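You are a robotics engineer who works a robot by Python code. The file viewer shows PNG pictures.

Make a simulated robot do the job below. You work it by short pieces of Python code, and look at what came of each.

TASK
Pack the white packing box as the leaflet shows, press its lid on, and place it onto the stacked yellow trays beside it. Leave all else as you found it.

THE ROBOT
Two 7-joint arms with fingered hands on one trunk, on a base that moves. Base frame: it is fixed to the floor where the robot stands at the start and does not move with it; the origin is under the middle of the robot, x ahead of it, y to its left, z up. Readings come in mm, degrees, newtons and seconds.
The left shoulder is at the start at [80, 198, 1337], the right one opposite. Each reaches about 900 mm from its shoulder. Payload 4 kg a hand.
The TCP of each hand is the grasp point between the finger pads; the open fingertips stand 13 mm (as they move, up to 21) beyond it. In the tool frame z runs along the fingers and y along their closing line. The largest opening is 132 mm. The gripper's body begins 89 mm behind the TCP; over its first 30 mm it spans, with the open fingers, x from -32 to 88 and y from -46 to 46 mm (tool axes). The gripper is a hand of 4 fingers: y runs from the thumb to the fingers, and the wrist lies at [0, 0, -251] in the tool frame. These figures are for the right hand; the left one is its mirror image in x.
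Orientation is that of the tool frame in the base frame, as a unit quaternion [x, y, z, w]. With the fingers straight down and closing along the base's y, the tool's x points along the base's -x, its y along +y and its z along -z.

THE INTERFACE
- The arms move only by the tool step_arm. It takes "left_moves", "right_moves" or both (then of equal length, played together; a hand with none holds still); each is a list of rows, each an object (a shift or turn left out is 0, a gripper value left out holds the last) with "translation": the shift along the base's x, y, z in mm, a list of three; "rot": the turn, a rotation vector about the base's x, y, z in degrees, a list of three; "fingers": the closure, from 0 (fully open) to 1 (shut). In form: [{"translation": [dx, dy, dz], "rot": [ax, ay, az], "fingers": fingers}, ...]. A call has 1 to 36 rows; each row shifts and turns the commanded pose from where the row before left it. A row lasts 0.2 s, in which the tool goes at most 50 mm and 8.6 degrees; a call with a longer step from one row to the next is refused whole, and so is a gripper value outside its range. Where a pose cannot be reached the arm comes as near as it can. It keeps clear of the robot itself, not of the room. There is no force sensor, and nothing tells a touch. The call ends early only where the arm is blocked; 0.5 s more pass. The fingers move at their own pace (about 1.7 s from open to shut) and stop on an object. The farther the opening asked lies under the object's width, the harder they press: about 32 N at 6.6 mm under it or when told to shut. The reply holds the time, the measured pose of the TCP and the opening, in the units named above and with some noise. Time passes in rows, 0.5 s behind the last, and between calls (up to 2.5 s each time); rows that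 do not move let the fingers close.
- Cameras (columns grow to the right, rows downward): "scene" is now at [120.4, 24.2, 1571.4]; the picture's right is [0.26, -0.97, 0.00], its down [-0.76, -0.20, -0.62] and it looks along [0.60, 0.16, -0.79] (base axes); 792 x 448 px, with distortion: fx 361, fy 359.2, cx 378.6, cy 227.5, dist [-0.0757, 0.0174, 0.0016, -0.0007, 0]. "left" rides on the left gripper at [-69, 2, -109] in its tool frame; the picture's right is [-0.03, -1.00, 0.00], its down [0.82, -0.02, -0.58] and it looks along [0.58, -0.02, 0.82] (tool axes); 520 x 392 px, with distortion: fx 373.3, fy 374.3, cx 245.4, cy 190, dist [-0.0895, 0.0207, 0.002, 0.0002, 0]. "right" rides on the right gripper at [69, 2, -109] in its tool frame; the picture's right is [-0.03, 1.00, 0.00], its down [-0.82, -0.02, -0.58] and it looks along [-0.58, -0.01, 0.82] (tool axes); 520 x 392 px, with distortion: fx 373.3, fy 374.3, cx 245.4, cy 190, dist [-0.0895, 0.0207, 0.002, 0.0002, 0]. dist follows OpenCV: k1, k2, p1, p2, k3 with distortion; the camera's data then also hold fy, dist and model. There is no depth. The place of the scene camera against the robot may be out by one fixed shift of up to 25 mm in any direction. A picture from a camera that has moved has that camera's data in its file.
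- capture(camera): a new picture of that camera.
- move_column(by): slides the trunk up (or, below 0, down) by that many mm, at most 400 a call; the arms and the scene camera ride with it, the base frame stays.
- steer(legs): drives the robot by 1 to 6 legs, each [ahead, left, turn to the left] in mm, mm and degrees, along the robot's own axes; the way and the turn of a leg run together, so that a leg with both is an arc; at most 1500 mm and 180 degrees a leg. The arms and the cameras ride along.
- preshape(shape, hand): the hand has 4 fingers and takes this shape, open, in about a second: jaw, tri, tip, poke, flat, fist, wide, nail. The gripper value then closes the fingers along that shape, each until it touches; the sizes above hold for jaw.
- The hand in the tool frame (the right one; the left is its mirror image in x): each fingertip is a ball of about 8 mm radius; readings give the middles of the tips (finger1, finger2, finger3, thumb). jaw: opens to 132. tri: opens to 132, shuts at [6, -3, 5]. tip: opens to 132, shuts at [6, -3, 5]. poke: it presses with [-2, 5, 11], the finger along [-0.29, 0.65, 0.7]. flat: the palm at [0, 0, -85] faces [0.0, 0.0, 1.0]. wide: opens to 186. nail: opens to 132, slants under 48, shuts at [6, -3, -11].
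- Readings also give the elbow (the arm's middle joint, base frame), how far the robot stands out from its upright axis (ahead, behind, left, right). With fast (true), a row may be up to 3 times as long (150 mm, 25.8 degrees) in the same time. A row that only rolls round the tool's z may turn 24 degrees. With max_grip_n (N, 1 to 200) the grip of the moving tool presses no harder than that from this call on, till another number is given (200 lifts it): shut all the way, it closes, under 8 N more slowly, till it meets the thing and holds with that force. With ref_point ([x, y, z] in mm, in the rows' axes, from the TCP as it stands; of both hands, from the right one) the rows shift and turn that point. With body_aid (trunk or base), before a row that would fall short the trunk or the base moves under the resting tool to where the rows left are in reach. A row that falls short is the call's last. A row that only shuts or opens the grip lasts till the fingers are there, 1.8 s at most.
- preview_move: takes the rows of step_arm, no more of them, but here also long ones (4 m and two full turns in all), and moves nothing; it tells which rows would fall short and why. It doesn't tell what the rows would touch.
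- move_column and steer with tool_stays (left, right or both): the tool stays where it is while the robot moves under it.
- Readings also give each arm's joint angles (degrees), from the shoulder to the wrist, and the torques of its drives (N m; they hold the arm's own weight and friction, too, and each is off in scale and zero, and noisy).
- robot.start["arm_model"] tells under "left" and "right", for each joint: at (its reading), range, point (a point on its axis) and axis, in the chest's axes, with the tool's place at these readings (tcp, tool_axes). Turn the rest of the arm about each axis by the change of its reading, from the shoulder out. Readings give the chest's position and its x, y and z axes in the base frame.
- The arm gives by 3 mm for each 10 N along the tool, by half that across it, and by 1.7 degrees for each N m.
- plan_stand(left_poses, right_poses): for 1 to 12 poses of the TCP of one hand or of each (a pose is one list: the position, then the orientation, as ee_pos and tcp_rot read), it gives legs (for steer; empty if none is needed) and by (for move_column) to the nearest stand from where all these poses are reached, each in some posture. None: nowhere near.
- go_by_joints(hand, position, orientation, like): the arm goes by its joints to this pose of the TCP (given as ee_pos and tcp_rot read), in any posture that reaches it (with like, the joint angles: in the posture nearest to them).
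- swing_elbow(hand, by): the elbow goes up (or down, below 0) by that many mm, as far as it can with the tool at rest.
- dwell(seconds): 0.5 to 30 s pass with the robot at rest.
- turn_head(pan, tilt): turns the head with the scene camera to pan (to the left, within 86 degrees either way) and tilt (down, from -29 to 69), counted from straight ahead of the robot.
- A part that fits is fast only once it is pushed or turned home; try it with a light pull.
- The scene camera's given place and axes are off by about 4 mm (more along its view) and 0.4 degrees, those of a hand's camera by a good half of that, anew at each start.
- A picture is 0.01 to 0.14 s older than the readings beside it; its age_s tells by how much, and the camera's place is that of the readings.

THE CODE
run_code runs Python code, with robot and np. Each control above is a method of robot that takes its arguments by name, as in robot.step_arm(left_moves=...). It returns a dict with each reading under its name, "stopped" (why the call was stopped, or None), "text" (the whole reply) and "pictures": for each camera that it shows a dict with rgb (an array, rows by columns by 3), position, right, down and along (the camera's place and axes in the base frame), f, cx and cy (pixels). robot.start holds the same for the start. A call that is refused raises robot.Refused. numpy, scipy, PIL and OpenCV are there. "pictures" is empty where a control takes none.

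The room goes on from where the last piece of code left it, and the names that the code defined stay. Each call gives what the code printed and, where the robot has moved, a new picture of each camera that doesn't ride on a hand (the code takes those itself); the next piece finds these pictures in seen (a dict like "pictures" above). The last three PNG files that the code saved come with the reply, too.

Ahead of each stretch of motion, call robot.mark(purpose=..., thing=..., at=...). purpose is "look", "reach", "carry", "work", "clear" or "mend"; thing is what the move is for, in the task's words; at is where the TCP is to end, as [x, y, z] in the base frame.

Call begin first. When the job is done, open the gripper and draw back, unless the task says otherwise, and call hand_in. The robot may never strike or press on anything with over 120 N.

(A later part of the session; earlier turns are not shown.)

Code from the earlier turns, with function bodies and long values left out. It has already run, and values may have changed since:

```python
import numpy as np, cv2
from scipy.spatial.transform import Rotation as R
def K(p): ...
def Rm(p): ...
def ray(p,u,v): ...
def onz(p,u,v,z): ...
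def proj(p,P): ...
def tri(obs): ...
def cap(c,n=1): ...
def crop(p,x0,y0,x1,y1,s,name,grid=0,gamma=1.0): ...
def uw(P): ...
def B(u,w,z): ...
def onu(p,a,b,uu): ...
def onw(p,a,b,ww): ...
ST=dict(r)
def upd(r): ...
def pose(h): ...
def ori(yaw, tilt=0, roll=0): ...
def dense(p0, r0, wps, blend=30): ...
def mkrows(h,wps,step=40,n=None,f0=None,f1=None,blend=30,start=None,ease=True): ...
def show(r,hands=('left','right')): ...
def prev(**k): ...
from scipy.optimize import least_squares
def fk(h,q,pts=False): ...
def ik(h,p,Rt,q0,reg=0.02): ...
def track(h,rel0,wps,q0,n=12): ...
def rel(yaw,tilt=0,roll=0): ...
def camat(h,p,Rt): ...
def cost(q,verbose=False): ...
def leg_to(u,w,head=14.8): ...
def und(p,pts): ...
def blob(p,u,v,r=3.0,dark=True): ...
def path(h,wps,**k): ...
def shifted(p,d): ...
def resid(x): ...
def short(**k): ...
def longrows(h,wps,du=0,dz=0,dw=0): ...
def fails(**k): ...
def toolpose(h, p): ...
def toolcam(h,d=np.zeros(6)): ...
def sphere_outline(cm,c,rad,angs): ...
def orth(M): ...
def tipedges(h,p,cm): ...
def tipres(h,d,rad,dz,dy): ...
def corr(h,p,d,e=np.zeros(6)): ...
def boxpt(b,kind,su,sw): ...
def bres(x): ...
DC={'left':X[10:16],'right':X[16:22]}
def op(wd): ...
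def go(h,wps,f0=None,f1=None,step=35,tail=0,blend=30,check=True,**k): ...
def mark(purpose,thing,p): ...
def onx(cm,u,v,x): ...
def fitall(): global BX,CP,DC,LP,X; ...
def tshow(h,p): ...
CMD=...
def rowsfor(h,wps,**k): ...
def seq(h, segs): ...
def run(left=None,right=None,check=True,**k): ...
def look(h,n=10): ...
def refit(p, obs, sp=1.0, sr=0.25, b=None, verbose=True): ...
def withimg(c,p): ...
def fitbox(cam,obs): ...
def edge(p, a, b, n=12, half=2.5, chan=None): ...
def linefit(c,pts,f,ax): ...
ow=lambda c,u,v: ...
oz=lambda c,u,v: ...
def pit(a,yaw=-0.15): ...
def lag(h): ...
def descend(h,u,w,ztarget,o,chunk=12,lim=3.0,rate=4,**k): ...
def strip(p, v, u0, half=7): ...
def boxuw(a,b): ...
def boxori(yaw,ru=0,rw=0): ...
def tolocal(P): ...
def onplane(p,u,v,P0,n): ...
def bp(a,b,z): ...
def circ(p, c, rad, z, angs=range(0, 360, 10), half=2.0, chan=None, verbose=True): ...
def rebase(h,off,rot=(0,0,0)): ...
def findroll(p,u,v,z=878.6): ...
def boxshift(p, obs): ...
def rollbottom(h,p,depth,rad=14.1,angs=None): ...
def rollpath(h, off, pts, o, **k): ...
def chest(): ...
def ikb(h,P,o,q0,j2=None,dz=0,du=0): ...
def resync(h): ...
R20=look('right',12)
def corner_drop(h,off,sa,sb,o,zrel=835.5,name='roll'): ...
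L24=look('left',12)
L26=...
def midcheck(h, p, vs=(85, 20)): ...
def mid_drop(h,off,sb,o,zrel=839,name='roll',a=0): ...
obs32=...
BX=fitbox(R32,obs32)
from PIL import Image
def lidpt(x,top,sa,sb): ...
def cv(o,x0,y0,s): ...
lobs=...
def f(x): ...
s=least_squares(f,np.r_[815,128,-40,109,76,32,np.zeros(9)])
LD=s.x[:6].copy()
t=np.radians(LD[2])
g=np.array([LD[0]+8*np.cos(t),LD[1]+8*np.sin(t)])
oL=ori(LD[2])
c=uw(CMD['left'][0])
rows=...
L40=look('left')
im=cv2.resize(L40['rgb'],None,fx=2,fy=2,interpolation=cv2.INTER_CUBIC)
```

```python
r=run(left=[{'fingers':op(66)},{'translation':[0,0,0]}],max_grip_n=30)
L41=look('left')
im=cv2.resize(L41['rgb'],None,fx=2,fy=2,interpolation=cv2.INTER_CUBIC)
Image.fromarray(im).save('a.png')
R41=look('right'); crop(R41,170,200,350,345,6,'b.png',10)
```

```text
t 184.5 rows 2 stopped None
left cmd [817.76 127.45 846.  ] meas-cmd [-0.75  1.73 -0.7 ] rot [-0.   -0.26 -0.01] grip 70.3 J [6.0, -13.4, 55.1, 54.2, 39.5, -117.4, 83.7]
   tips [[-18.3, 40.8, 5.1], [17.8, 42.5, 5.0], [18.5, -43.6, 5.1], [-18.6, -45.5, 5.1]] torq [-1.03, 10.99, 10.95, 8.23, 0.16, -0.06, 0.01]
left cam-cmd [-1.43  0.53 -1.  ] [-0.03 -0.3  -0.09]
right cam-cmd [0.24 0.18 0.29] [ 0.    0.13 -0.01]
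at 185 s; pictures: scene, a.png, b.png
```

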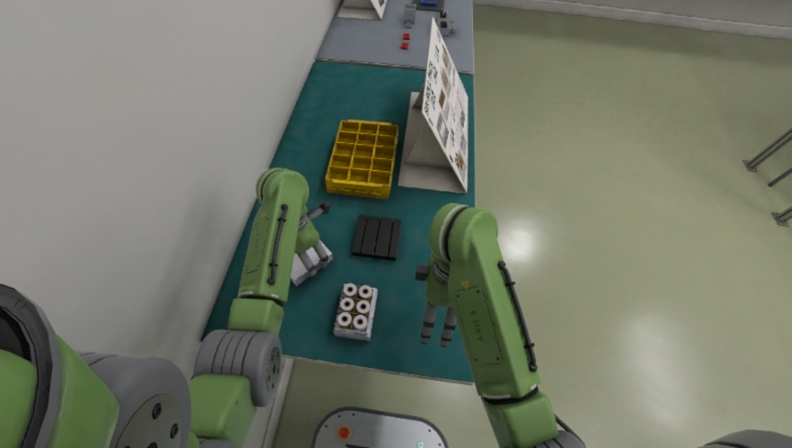

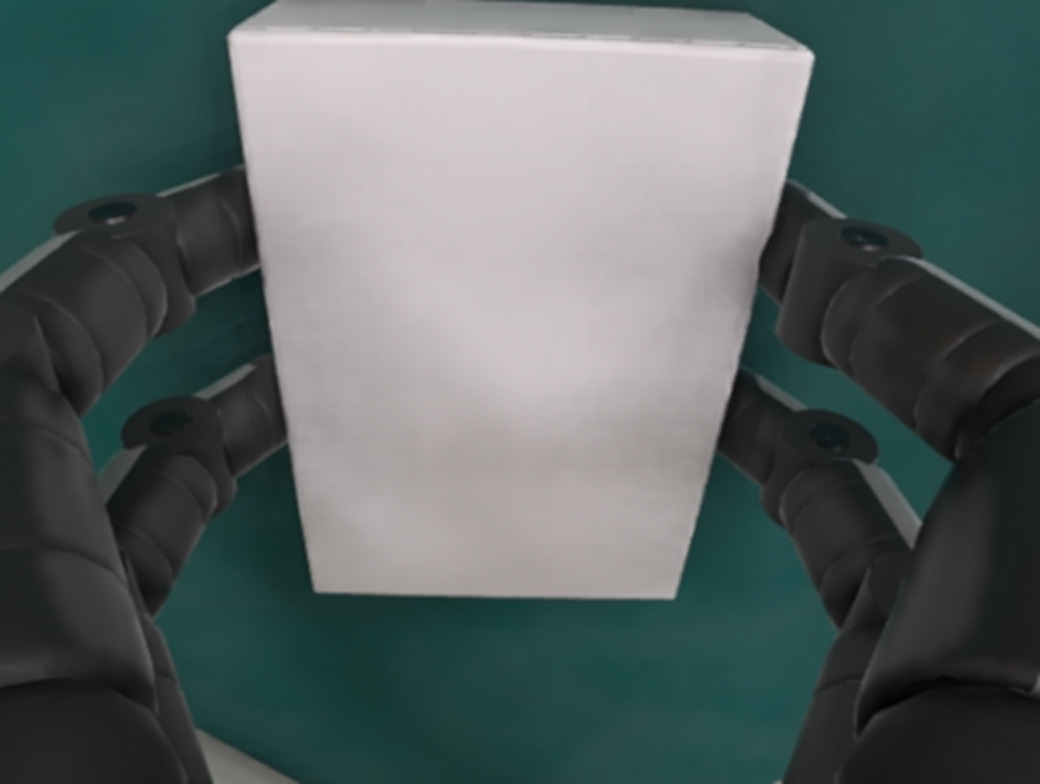

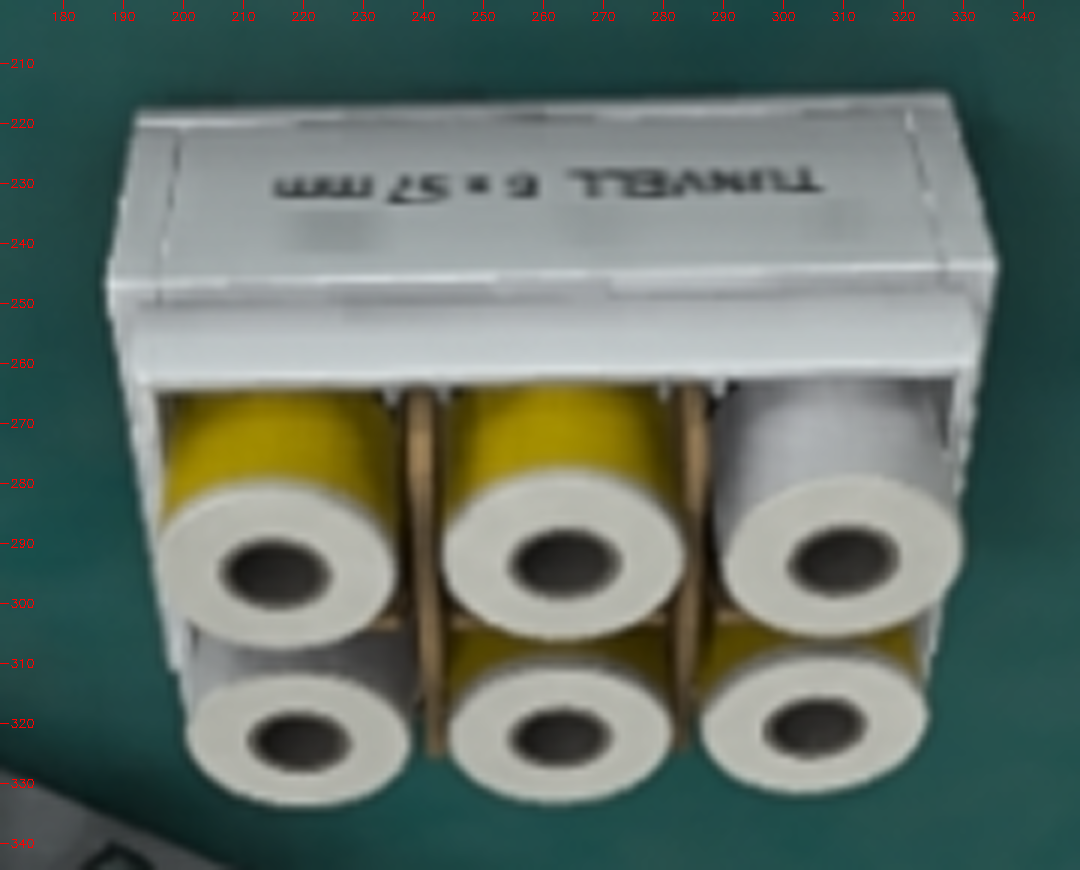

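```python
def lidfit(p,x0=None,free6=False,verbose=True):
    # lid's pose in the left tool frame: x = centre of its top face (3), rotation vector (deg)
    c=toolcam('left',DC['left']); Lh,Wh,H=54.45,38.2,30.3
    x=np.array([7,-2,-6.9,0,0,0.]) if x0 is None else np.array(x0,float)
    def P(x,q): return x[:3]+R.from_rotvec(np.radians(x[3:6])).apply(q)
    E=[((Lh-3,Wh,0),(-Lh+3,Wh,0)),((Lh-3,-Wh,0),(-Lh+3,-Wh,0)),((Lh,-Wh+3,0),(Lh,Wh-3,0)),((-Lh,-Wh+12,H),(-Lh,0,H)),((-Lh,Wh,4),(-Lh,Wh,H-8)),((-Lh,-Wh,4),(-Lh,-Wh,H-4))]
    for it in range(3):
        D=[]
        for a,b in E:
            pa,pb=proj(c,P(x,np.array([a,b]))); D.append(edge(p,pa,pb,n=14 if abs(a[2]-b[2])<1 else 5,half=5 if it==0 else 2.5))
        def f(y):
            out=[]
            for (a,b),d in zip(E,D):
                a=np.array(a,float); b=np.array(b,float); px=proj(c,P(y,a+np.linspace(-.1,1.1,60)[:,None]*(b-a)))
                for q in d:
                    i=int(np.clip(np.argmin(np.linalg.norm(px-q,axis=1)),0,58)); t=px[i+1]-px[i]; t/=np.linalg.norm(t); v=q-px[i]; out.append(t[0]*v[1]-t[1]*v[0])
            return np.r_[np.array(out)/.3,y[3]/(2 if free6 else .05),y[4]/(2 if free6 else .05)]
        s=least_squares(f,x,loss='cauchy'); x=s.x
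    if verbose: print('lid in tool',x,'median res px',np.median(np.abs(s.fun[:-2]))*.3)
    return x
for p in (L40,L41):
    lidfit(p,[7,0 if p is L40 else -2,-6.9,0,0,0]); X=lidfit(p,[7,0 if p is L40 else -2,-6.9,0,0,0],free6=True)
print(obs32)
o41=[('f',1,-1,135/6+169.5,108/6+199.5),('f',-1,-1,949/6+169.5,91/6+199.5),('s',1,-1,106/6+169.5,277/6+199.5),('s',-1,-1,998/6+169.5,260/6+199.5)]
print(o41); boxshift(R41,o41)
```

```text
lid in tool [ 6.63  0.2  -5.39  0.02  0.47 -0.21] median res px 0.15208556379005603
lid in tool [ 6.62  0.24 -5.39  0.22  0.49 -0.22] median res px 0.12601612619097224
lid in tool [ 6.75 -1.71 -5.83 -0.01  0.43  0.3 ] median res px 0.21774478779767925
lid in tool [ 6.73 -1.72 -5.84 -0.11  0.45  0.32] median res px 0.22781421128553217
[('f', 1, -1, 192.1, 217.6), ('f', -1, -1, 327.4, 215.2), ('s', 1, -1, 186.4, 246.2), ('s', -1, -1, 335.8, 243.4), ('r', 1, -1, 194.8, 264.8), ('r', -1, -1, 328.4, 262.2)]
[('f', 1, -1, 192.0, 217.5), ('f', -1, -1, 327.66666666666663, 214.66666666666666), ('s', 1, -1, 187.16666666666666, 245.66666666666666), ('s', -1, -1, 335.83333333333337, 242.83333333333334)]
hand-cmd [ 0.25 -0.15  0.47] box yaw + 0.07 res [ 0.1 -0.   0.3  0.1 -0.2  0.  -0.1 -0. ]
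at 185 s; pictures: none, as the robot has not moved
```

```python
oB=boxori(0.45,0,-0.3); c=uw(CMD['left'][0])
mark('carry','lid',bp(6.74,1.7,879))
rows=seq('left',[dict(wps=[((c[0],c[1],900),oL),((775,75,921),ori(-25)),(bp(6.74,1.7,916),oB)],step=26)])
for r_ in rows: print(np.round(r_.get('translation'),1),np.round(r_.get('rot',[0,0,0]),1),r_.get('fingers'))
r=run(left=rows)
L42=look('left'); R42=look('right')
X=lidfit(L42,X,free6=True)
Image.fromarray(cv2.resize(L42['rgb'],None,fx=2,fy=2,interpolation=cv2.INTER_CUBIC)).save('a.png')
crop(R42,170,200,350,380,6,'b.png',10)
```

```text
[0.  0.  8.9] [-0. -0.  0.] None
[-0.  -0.  19.1] [-0. -0.  0.] None
[-2.2 -4.8 20.6] [-0.  -0.   1.1] None
[ -6.1 -13.5  11.5] [-0.  -0.   3.2] None
[ -8.4 -18.5   6.3] [-0.  -0.   4.4] None
[ -8.3 -18.5   5.2] [-0.  -0.   4.4] None
[ -8.  -18.3   2.2] [ 0.  -0.   4.4] None
[ -7.7 -18.2  -0.5] [ 0.  -0.   4.4] None
[ -7.7 -18.2  -0.9] [ 0.  -0.1  4.4] None
[ -7.7 -18.2  -0.9] [ 0.  -0.1  4.4] None
[ -7.7 -18.2  -0.9] [ 0.  -0.1  4.4] None
[ -5.7 -13.6  -0.7] [ 0.  -0.   3.3] None
[-2.7 -6.4 -0.3] [ 0.  -0.   1.5] None
t 187.6 rows 13 stopped None
left cmd [705.58 -15.09 916.  ] meas-cmd [-2.29 -1.11 -1.  ] rot [ 0.28 -0.2   0.14] grip 70.5 J [-19.3, -48.9, 85.4, 64.8, 44.0, -125.9, 153.9]
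   tips [[-18.3, 40.8, 5.1], [17.8, 42.5, 5.0], [18.5, -43.6, 5.1], [-18.6, -45.5, 5.1]] torq [-1.3, 5.51, 10.39, 8.14, 0.1, -0.05, 0.03]
left cam-cmd [-1.61  0.37 -2.73] [ 0.12 -0.14 -0.02]
right cam-cmd [ 0.27 -0.1   0.31] [ 0.02  0.13 -0.02]
lid in tool [ 6.78 -1.63 -5.72  0.19  0.44  0.31] median res px 0.18927715258179612
at 188 s; pictures: scene, a.png, b.png
```

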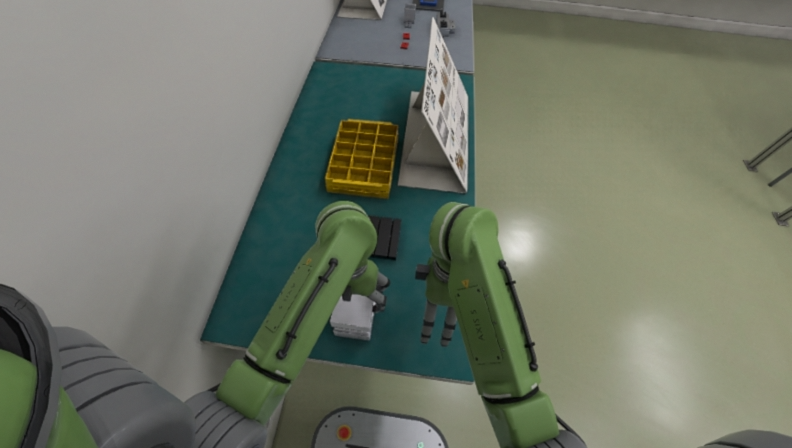

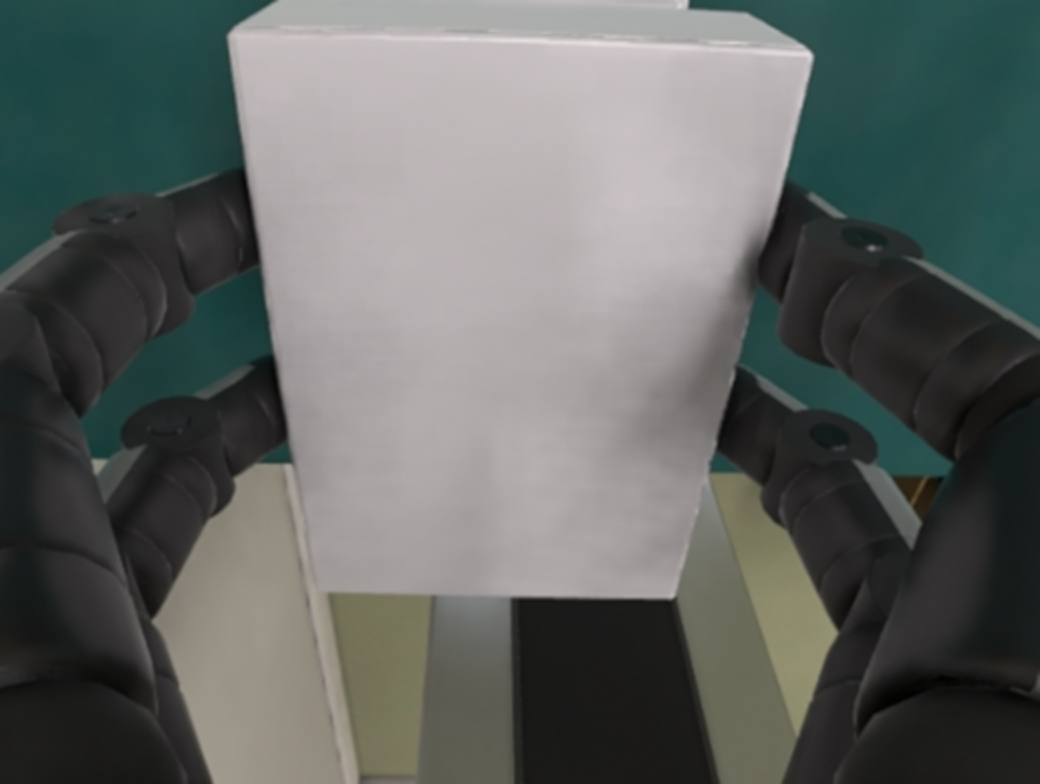

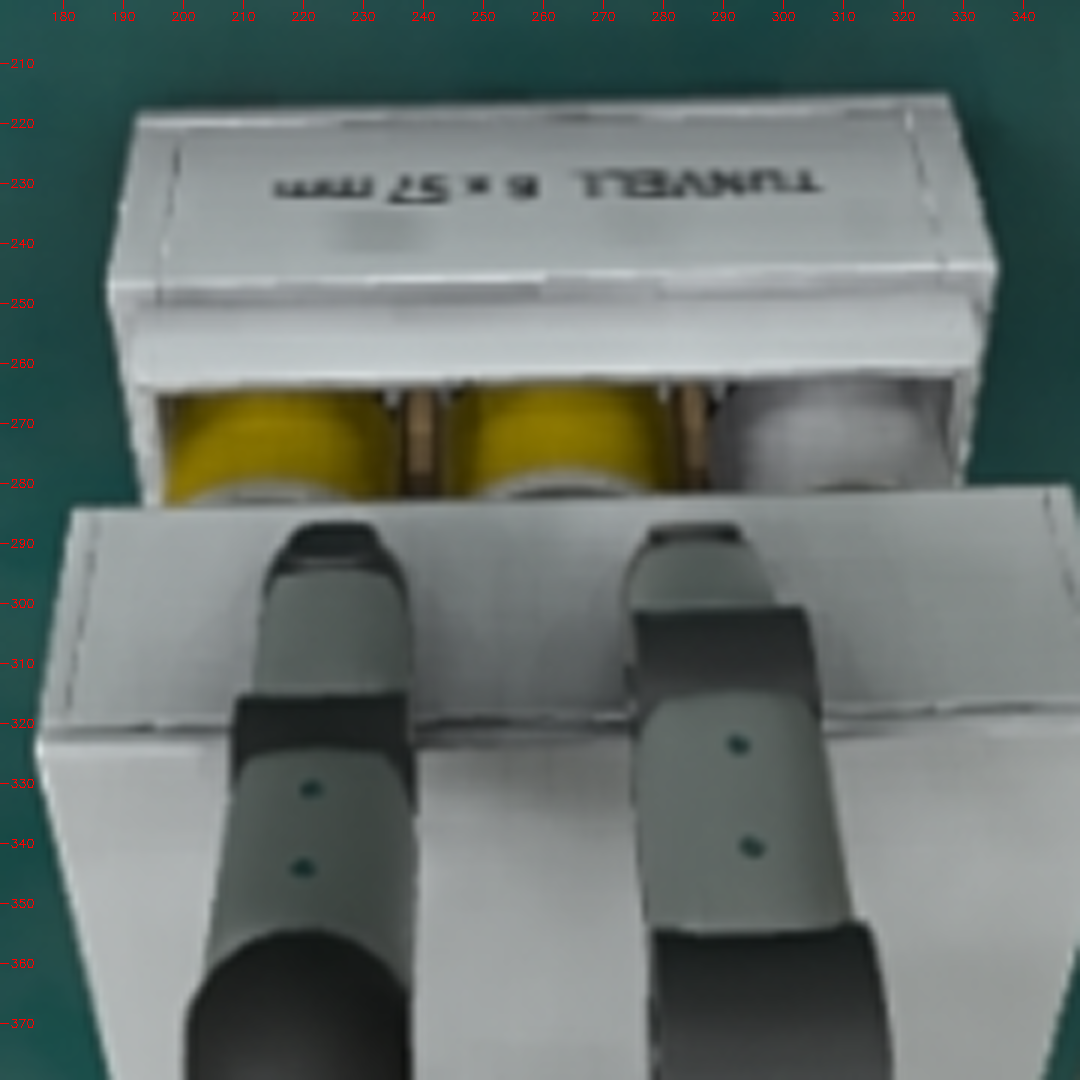

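```python
crop(R42,160,205,370,392,5,'b.png',10)
crop(L42,100,0,420,60,5,'a.png',10,gamma=1.6)
for k in 'fs':
    for sw in (1,-1): print(k,sw,proj(L42,np.array([boxpt(BX,k,1,sw),boxpt(BX,k,-1,sw)])))
```

```text
f 1 [[174.72 -22.61]
 [186.   168.63]]
f -1 [[331.87 -16.63]
 [305.49 171.88]]
s 1 [[162.18 -15.32]
 [178.67 198.97]]
s -1 [[347.4   -8.27]
 [313.11 202.4 ]]
at 188 s; pictures: b.png, a.png
```

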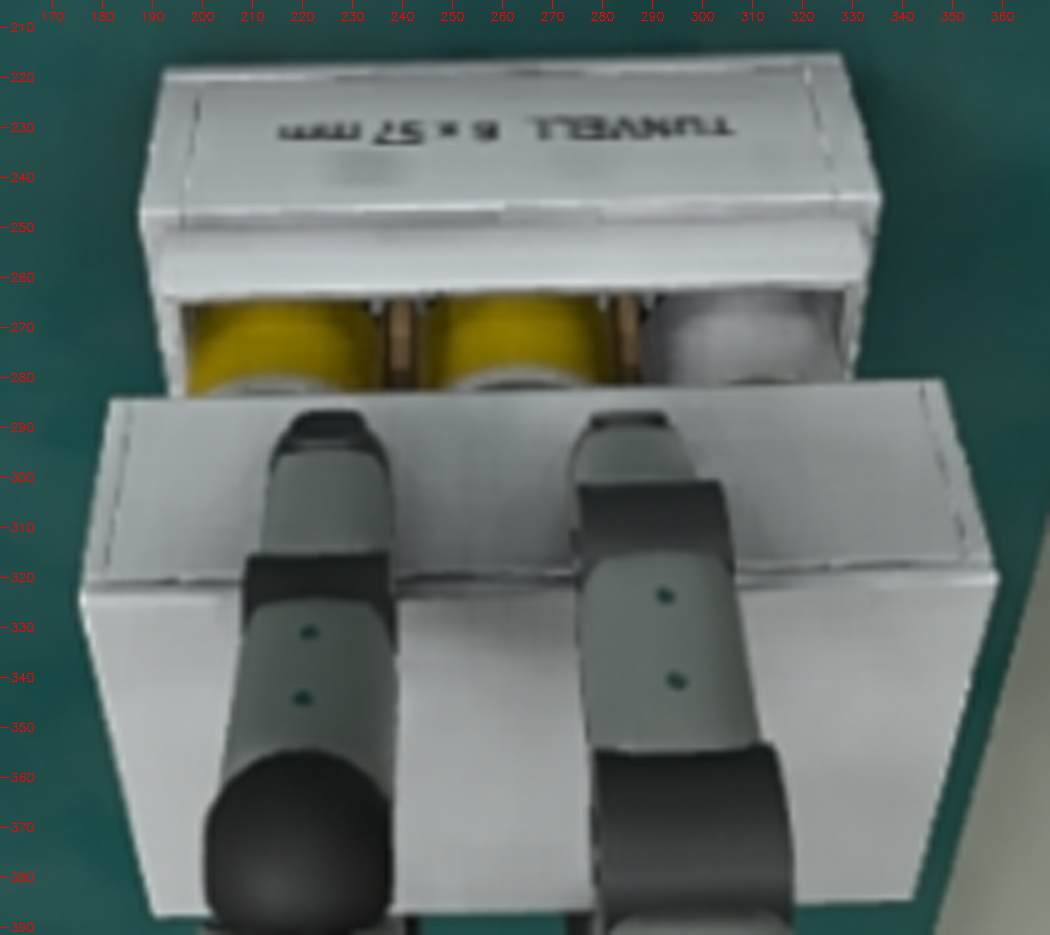

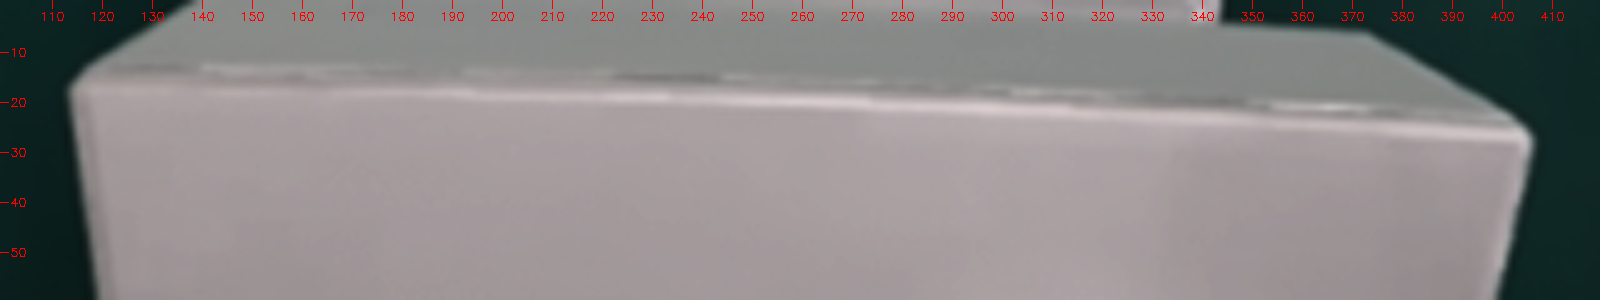

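```python
def lidrel(Rp,obs,bobs,zb=890):
    # lid's pose against the box from the right camera: du,dw,z of its lower edge, rotation about u,w,z
    sh=boxshift(Rp,bobs)
    def f(x):
        Q=R.from_rotvec(np.radians(B(*x[3:6])))
        P=np.array([B(BX[0]+x[0],BX[1]+x[1],x[2])+Q.apply(B(54.45*sa,38.2*sb,30.3*t))-B(*sh[:3]) for t,sa,sb,_,_ in obs])
        return np.r_[((proj(Rp,P)-np.array([o[3:] for o in obs]))/.35).ravel(),x[3:6]/1.]
    s=least_squares(f,[0,0,zb,0,0,0]); print('lid-box',s.x,'sd',np.sqrt(np.diag(np.linalg.inv(s.jac.T@s.jac))),'res',(s.fun[:-3]*.35).round(1)); return s.x
o42=cv([(0,1,-1,110,399),(0,-1,-1,943,379),(1,1,-1,79,597),(1,-1,-1,1000,574),(1,1,1,153,919),(1,-1,1,914,901)],160,205,5)
lidrel(R42,o42,o41)
e=edge(L42,(343.5,0.5),(343.3,2.5),n=3); print(e)
print([tolocal(onz(L42,x,y,854.0)) if False else uw(onz(L42,x,y,854.0)) for x,y in e], BX[1]-38.2)
print(uw(pose('left')[0]-CMD['left'][0]))
```

```text
hand-cmd [ 0.25 -0.15  0.47] box yaw + 0.07 res [ 0.1 -0.   0.3  0.1 -0.2  0.  -0.1 -0. ]
lid-box [ -1.19  -0.65 890.86   0.61  -0.58  -0.19] sd [0.11 0.36 0.23 0.18 0.16 0.17] res [ 0.1  0.   0.  -0.  -0.2 -0.   0.1  0.   0.1  0.  -0.1 -0. ]
[[343.84   0.53]
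 [343.76   1.54]
 [343.62   2.53]]
[array([749.79, -54.13, 854.  ]), array([749.4 , -54.16, 854.  ]), array([749.01, -54.16, 854.  ])] -54.973430909274335
[-2.29 -1.11 -1.  ]
at 188 s; pictures: none, as the robot has not moved
```

```python
oB2=boxori(0.6,-0.4,0.1)
r=run(left=seq('left',[dict(wps=[(bp(7.7,2.4,909),oB2),(bp(7.7,2.4,895),oB2)],n=5)]))
L43=look('left'); R43=look('right')
X=lidfit(L43,X,free6=True)
crop(R43,160,205,370,392,5,'b.png',10)
crop(L43,100,0,420,60,5,'a.png',10,gamma=1.6)
```

```text
t 189.0 rows 5 stopped None
left cmd [706.55 -14.39 895.  ] meas-cmd [-1.39  1.32 -0.4 ] rot [-0.06 -0.04 -0.13] grip 70.5 J [-18.2, -46.9, 82.3, 63.5, 42.8, -122.6, 150.9]
   tips [[-18.3, 40.8, 5.1], [17.8, 42.5, 5.0], [18.5, -43.6, 5.1], [-18.6, -45.5, 5.1]] torq [-0.82, 6.08, 10.68, 8.37, 0.22, 0.05, 0.05]
left cam-cmd [-1.97  1.41 -1.18] [-0.06  0.07 -0.25]
right cam-cmd [ 0.27 -0.09  0.31] [ 0.02  0.13 -0.02]
lid in tool [ 6.76 -1.63 -5.72  0.19  0.45  0.31] median res px 0.17222520492163843
at 189 s; pictures: scene, b.png, a.png
```

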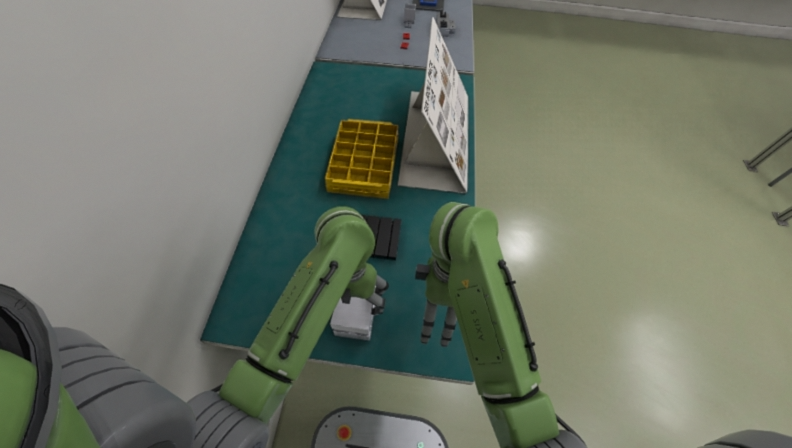

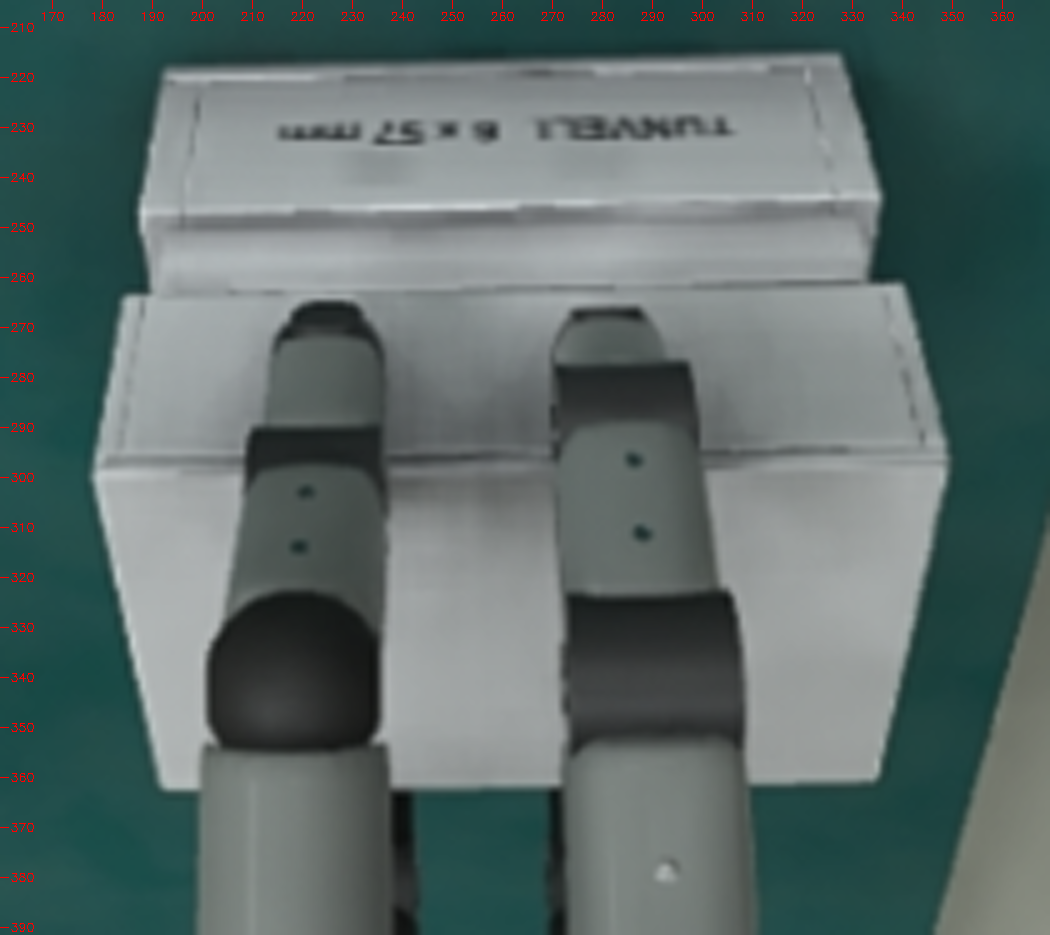

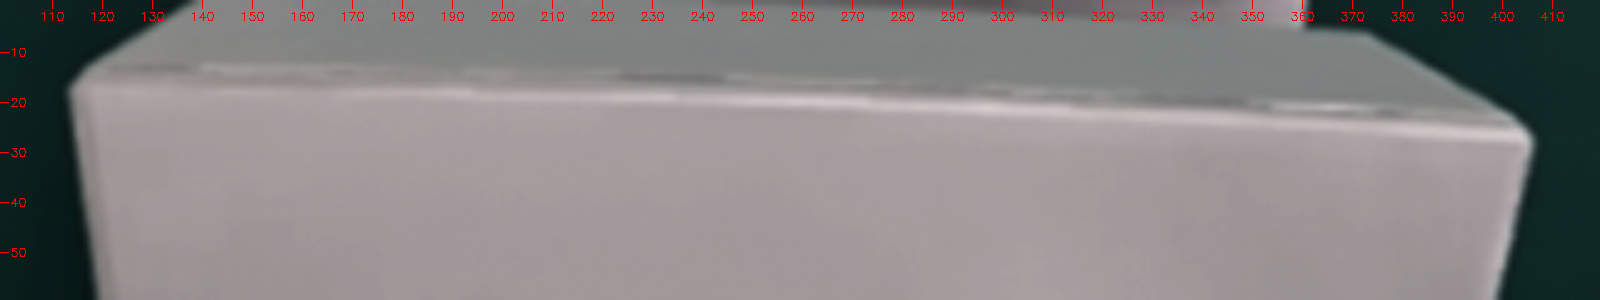

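```python
o43=cv([(0,1,-1,124,296),(0,-1,-1,904,284),(1,1,-1,92,470),(1,-1,-1,950,456),(1,1,1,162,792),(1,-1,1,879,780)],160,205,5)
lidrel(R43,o43,o41,870)
e=edge(L43,(360.5,0.5),(360.2,3.),n=3); print(e)
print([uw(onz(L43,x,y,854.0)) for x,y in e], BX[1]-38.2)
```

```text
hand-cmd [ 0.25 -0.15  0.47] box yaw + 0.07 res [ 0.1 -0.   0.3  0.1 -0.2  0.  -0.1 -0. ]
lid-box [ -0.13   1.26 870.85   0.12   0.12   0.01] sd [0.12 0.39 0.28 0.2  0.19 0.18] res [ 0.  -0.  -0.1 -0.4  0.1  0.1  0.1  0.1  0.1 -0.1 -0.2  0.3]
[[360.95   0.55]
 [360.86   1.81]
 [360.71   3.06]]
[array([753.54, -54.67, 854.  ]), array([753.1 , -54.72, 854.  ]), array([752.67, -54.75, 854.  ])] -54.973430909274335
at 189 s; pictures: none, as the robot has not moved
```

```python
r=run(left=seq('left',[dict(wps=[(bp(7.8,1.95,887),oB2)],n=3,ease=False)]))
print(lag('left'))
L44=look('left'); R44=look('right')
X=lidfit(L44,X,free6=True)
crop(R44,160,205,370,392,5,'b.png',10)
```

```text
t 189.8 rows 3 stopped None
left cmd [706.64 -14.84 887.  ] meas-cmd [-1.55  0.34 -0.4 ] rot [-0.06 -0.04 -0.01] grip 70.5 J [-18.4, -46.2, 80.9, 63.1, 41.8, -120.9, 150.2]
   tips [[-18.3, 40.8, 5.1], [17.8, 42.5, 5.0], [18.5, -43.6, 5.1], [-18.6, -45.5, 5.1]] torq [-1.5, 5.82, 10.49, 8.64, 0.11, 0.09, -0.03]
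-0.39999999999997726
left cam-cmd [-1.87  0.1  -0.47] [ 0.    0.16 -0.14]
right cam-cmd [ 0.28 -0.1   0.31] [ 0.02  0.12 -0.01]
lid in tool [ 6.76 -1.62 -5.73  0.19  0.45  0.33] median res px 0.21829600442450264
at 190 s; pictures: scene, b.png
```

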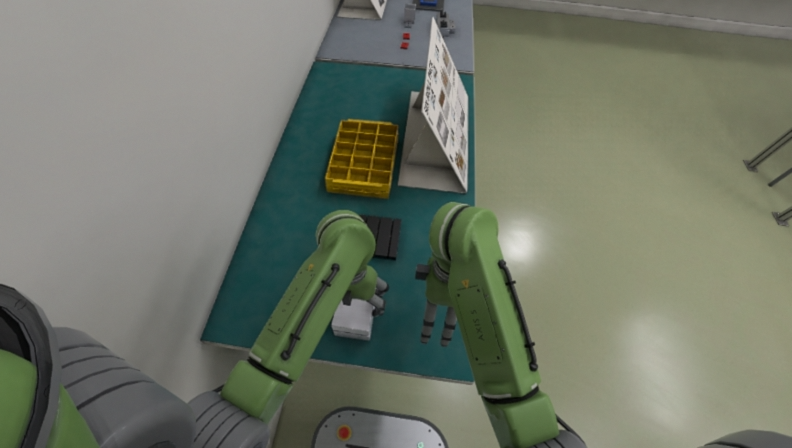

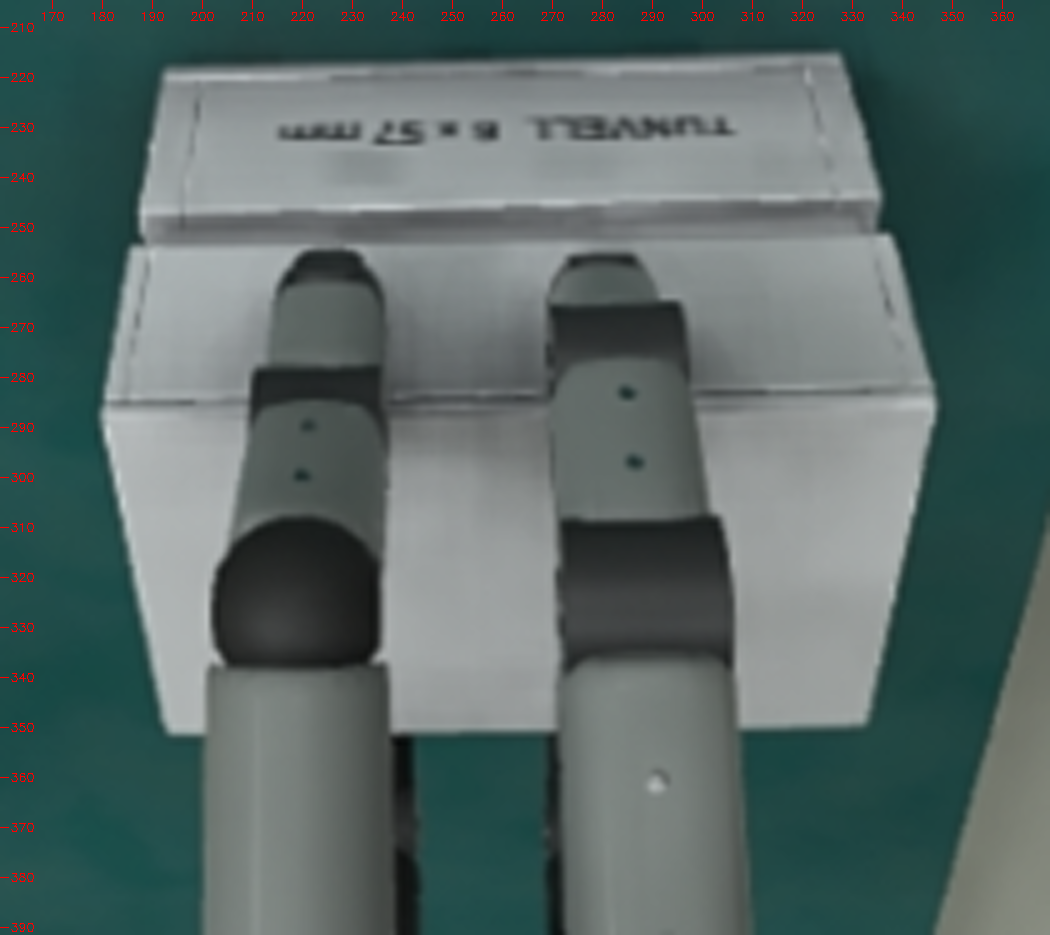

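```python
mark('work','lid',bp(7.8,1.95,872))
r=run(left=seq('left',[dict(wps=[(bp(7.8,1.95,872),oB2)],n=6,ease=False)]))
print(lag('left'))
L45=look('left'); R45=look('right')
X45=lidfit(L45,X,free6=True)
crop(R45,160,205,370,392,5,'b.png',10)
```

```text
t 191.4 rows 6 stopped None
left cmd [706.64 -14.84 872.  ] meas-cmd [-1.34  0.39  6.9 ] rot [ 0.14 -0.3  -0.24] grip 70.1 J [-18.4, -45.0, 79.4, 62.5, 40.7, -119.1, 149.1]
   tips [[-18.4, 42.3, 4.9], [17.8, 42.5, 5.0], [18.5, -43.6, 5.1], [-18.6, -45.5, 5.1]] torq [-1.47, 4.47, 6.05, 5.12, 0.3, 0.92, 0.04]
6.899999999999977
left cam-cmd [-0.92 -0.41  6.55] [ 0.02 -0.32 -0.21]
right cam-cmd [-1.83 -0.61  1.56] [ 0.05 -0.07 -0.06]
lid in tool [ 6.97 -1.49 -6.36  0.1   0.52  0.34] median res px 0.1995507065831679
at 191 s; pictures: scene, b.png
```

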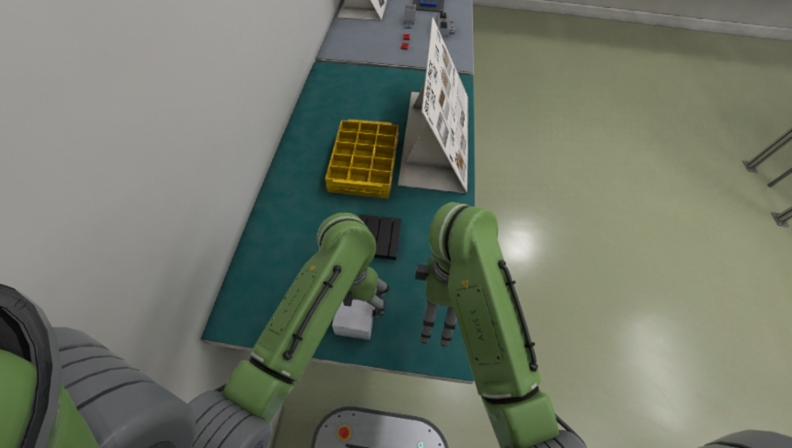

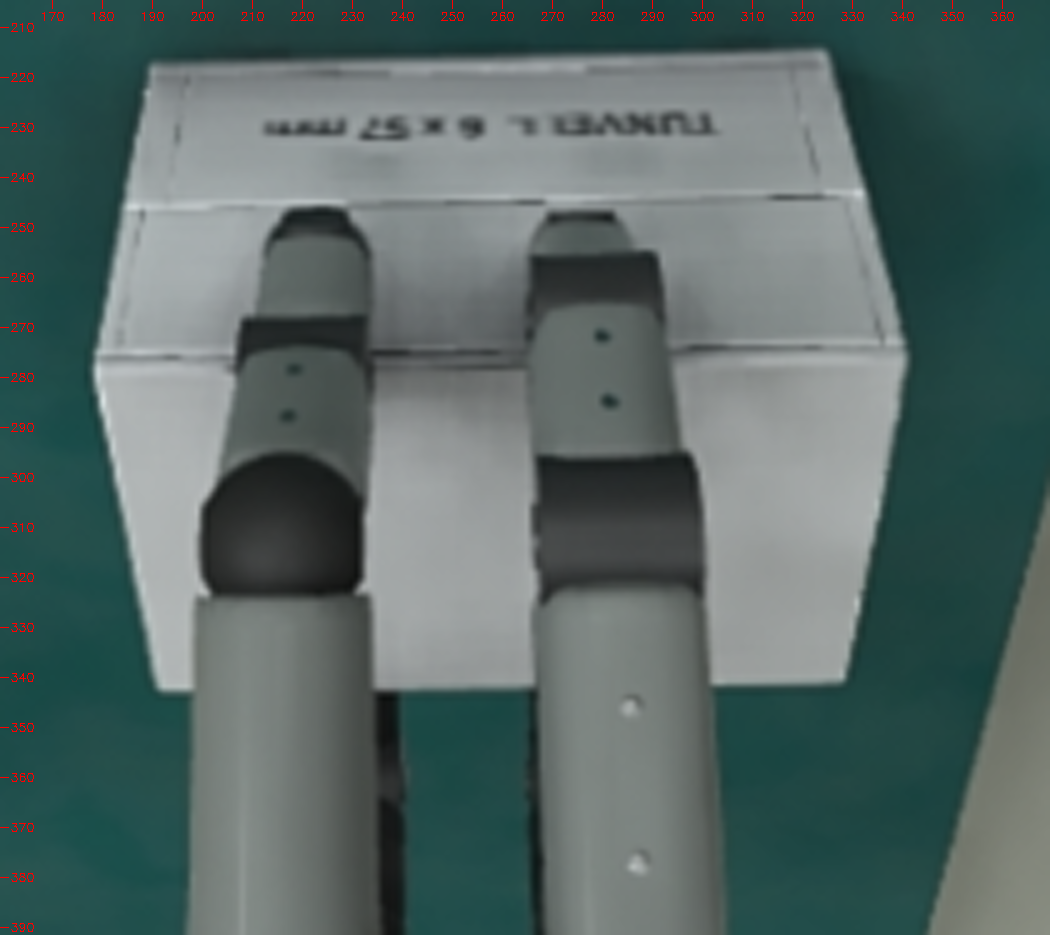

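```python
r=run(left=seq('left',[dict(wps=[(bp(7.8,1.95,865),oB2)],n=3,ease=False),[{'translation':[0,0,0]}]]))
print(lag('left'))
L46=look('left'); R46=look('right')
X46=lidfit(L46,X,free6=True)
crop(R46,160,205,370,392,5,'a.png',10)
if not r['stopped']:
    mark('work','lid',bp(7.8,1.95,886))
    r=run(left=seq('left',[dict(wps=[(bp(7.8,1.95,886),oB2)],n=5,ease=False)]))
    L47=look('left'); R47=look('right')
    X47=lidfit(L47,X,free6=True)
    crop(R47,160,205,370,392,5,'b.png',10)
```

```text
t 192.3 rows 4 stopped None
left cmd [706.64 -14.84 865.  ] meas-cmd [-0.03  0.25 13.1 ] rot [ 0.1  -0.64 -0.12] grip 70.0 J [-18.5, -44.9, 79.1, 62.5, 40.3, -118.6, 148.8]
   tips [[-18.4, 42.3, 4.9], [17.8, 42.5, 5.0], [18.5, -43.6, 5.1], [-18.6, -45.5, 5.1]] torq [-1.99, 0.49, 2.07, 2.12, 0.67, 1.34, 0.04]
13.100000000000023
left cam-cmd [-1.01 -0.43 12.39] [ 0.05 -0.54 -0.12]
right cam-cmd [-3.39  0.18  0.89] [-0.   -0.03 -0.  ]
lid in tool [ 7.   -1.38 -6.98  0.07  0.85  0.36] median res px 0.21029110669860157
t 193.7 rows 5 stopped None
left cmd [706.64 -14.84 886.  ] meas-cmd [-0.49  1.62 -1.6 ] rot [ 0.17 -0.07 -0.13] grip 70.1 J [-18.4, -46.3, 81.0, 62.9, 41.2, -120.3, 149.7]
   tips [[-17.7, 41.2, 4.8], [17.8, 42.5, 5.0], [18.5, -43.6, 5.1], [-18.6, -45.5, 5.1]] torq [-0.71, 7.0, 11.63, 8.77, 0.16, 0.06, 0.0]
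left cam-cmd [-2.    2.46 -2.86] [ 0.13 -0.08 -0.15]
right cam-cmd [ 0.06 -0.51 -0.61] [ 0.08  0.08 -0.05]
lid in tool [ 6.95 -1.65 -5.75  0.28  0.15  0.41] median res px 0.15786775256228505
at 194 s; pictures: scene, a.png, b.png
```

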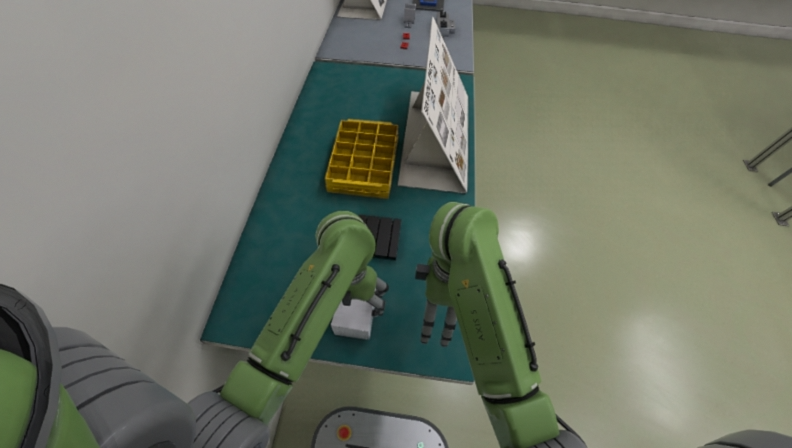

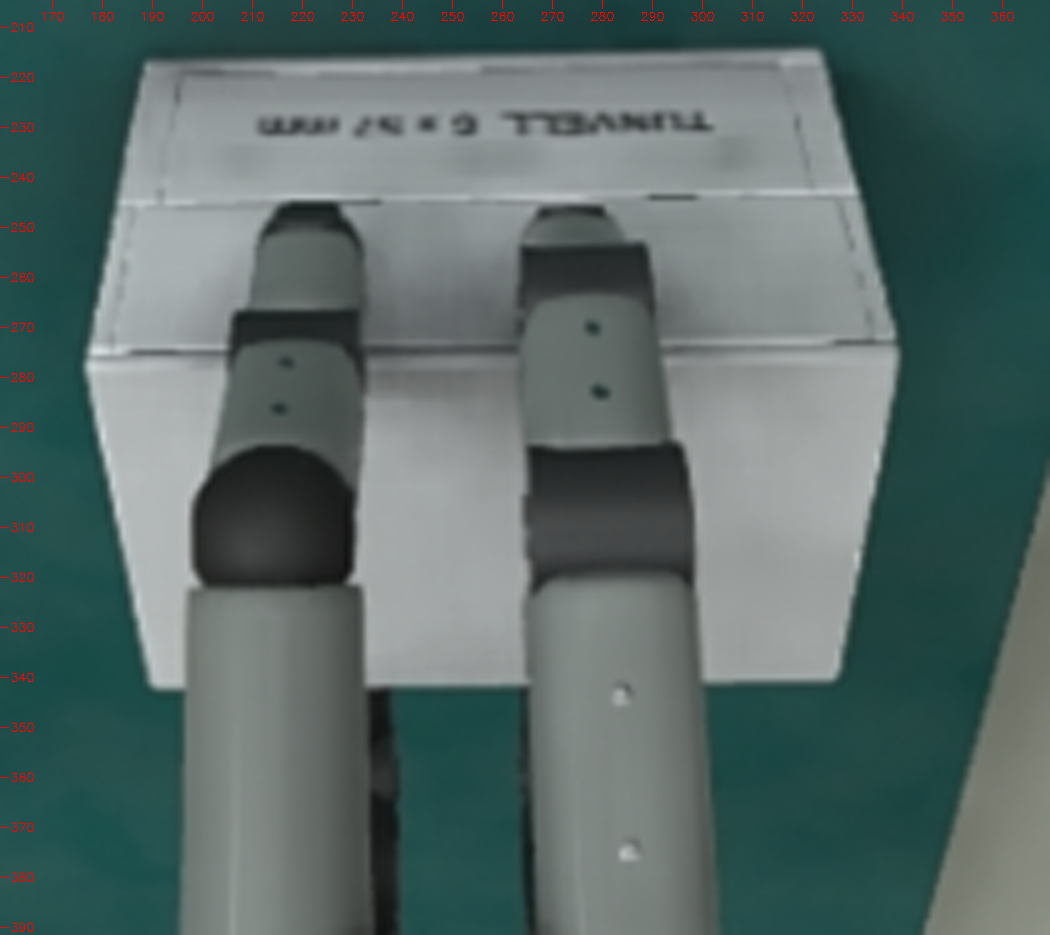

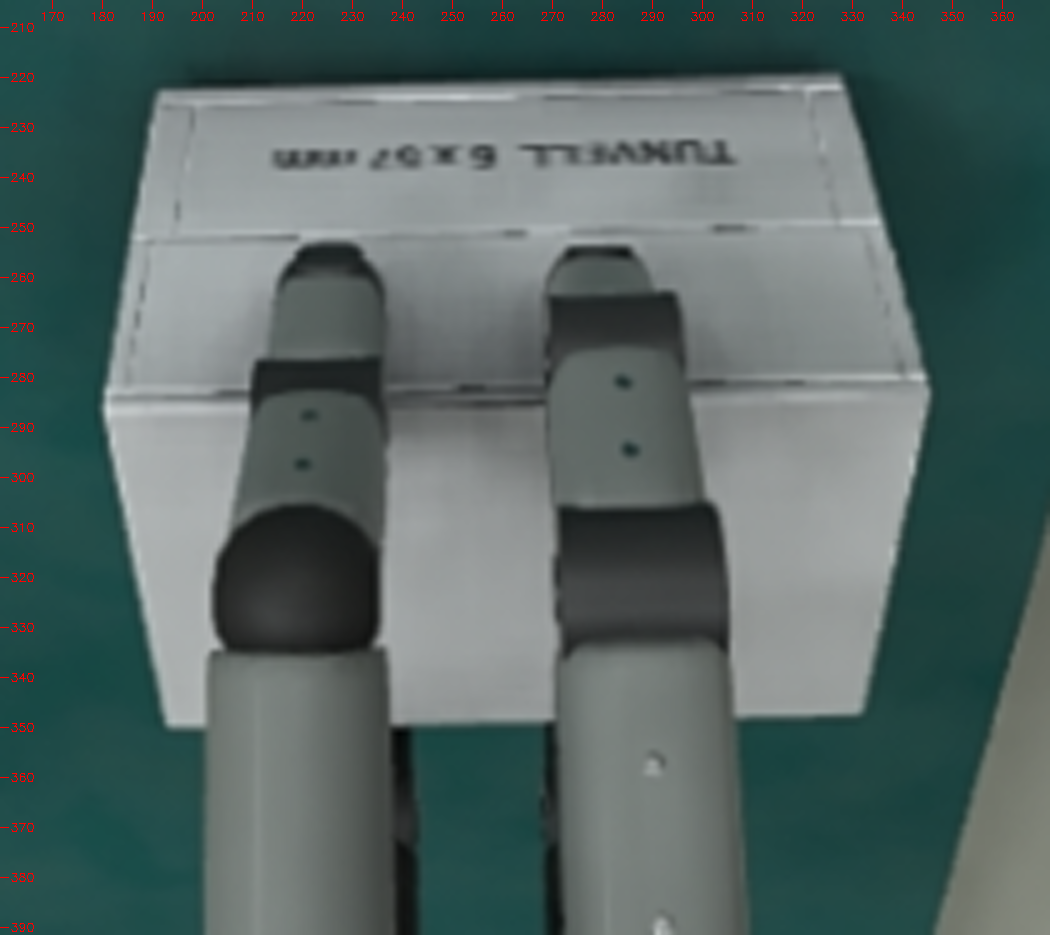

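```python
S48=cap('scene',10)
crop(S48,305,105,425,215,8,'a.png',10)
names=[k for k in globals() if len(k)<=4 and k[0] in 'LRS' and k[1:].isdigit() and isinstance(globals()[k],dict) and 'rgb' in globals()[k]]
for k in names:
    p=globals()[k]; n=0
    for q in ((1028,-43,883),(1028,121,883),(1245,-43,883),(1245,121,883),(1028,40,883)):
        px=proj(p,np.array([B(*q)]))[0]; v=B(*q)-np.array(p['position']); d=v@np.array(p['along'])
        if d>.6*np.linalg.norm(v) and 0<px[0]<p['rgb'].shape[1] and 0<px[1]<p['rgb'].shape[0]: n+=1
    if n: print(k,n,uw(np.array(p['position'])))
print({k:ST[k] for k in ST if k not in('text','pictures')})
```

```text
S0 5 [ 122.59   -7.36 1571.4 ]
R1 5 [1039.29 -503.38 1332.4 ]
S2 5 [ 365.08 -101.11 1563.5 ]
S3 5 [ 436.86 -100.74 1565.9 ]
R9 3 [ 834.98  -30.79 1004.3 ]
R10 2 [836.48 -31.12 982.6 ]
R14 2 [ 836.48  -64.82 1004.3 ]
S48 5 [ 442.84 -100.04 1589.8 ]
{'stopped': None, 'clock': 193.7, 'left_ee_pos': [686.1, 167.6, 884.4], 'left_tcp_rot': [-0.132, 0.991, -0.002, 0.0], 'left_grip_width': 70.1, 'left_shape': 'tri', 'left_fingertips': [[-17.7, 41.2, 4.8], [17.8, 42.5, 5.0], [18.5, -43.6, 5.1], [-18.6, -45.5, 5.1]], 'left_joint angles': [-18.4, -46.3, 81.0, 62.9, 41.2, -120.3, 149.7], 'left_joint torques': [-0.71, 7.0, 11.63, 8.77, 0.16, 0.06, 0.0], 'left_elbow': [375.8, 185.8, 1132.2], 'right_ee_pos': [727.7, 7.4, 945.5], 'right_tcp_rot': [0.792, -0.61, 0.001, 0.0], 'right_grip_width': 131.9, 'right_shape': 'jaw', 'right_fingertips': [[18.1, 74.6, 4.8], [-18.4, 74.1, 5.5], [-18.7, -73.4, 5.9], [18.3, -74.2, 6.0]], 'right_joint angles': [-23.8, -39.7, 77.3, 73.0, 123.7, 142.9, -32.2], 'right_joint torques': [1.19, 8.77, 12.43, 5.29, 0.01, -0.16, 0.17], 'right_elbow': [494.1, -179.0, 1126.4], 'trunk travel left (down, up)': [-779.0,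 61.0], 'robot x, y, heading': [345.1, -23.3, 15.1], 'stands out': [471.0, 275.0, 306.0, 315.0], 'chest position': [347.6, -24.5, 1366.6], 'chest axes': [[0.9666, 0.2564, -0.0011], [-0.2564, 0.9666, -0.0002], [0.001, 0.0004, 1.0]], 'head pan, tilt': [8.1, 58.0], "left joints allow a turn about the tool's z of": [350.0, -20.0], "right joints allow a turn about the tool's z of": [220.0, -150.0], 'stopped in row 10 (left hand)': 'the arm was blocked; the commanded pose is now the measured one', 'stopped in row 6 (left hand)': "the arm was blocked (arm near the robot's body); the commanded pose is now the measured one", 'stopped in row 2 (left hand)': "the arm was blocked (arm near the robot's body); the commanded pose is now the measured one", 'stopped (left hand)': "the arm was blocked (arm near the robot's body); the commanded pose is now the measured one", 'stopped in row 7 (left hand)': "the arm was blocked (arm near the robot's body); the commanded pose is now the measured one"}
at 194 s; pictures: a.png
```

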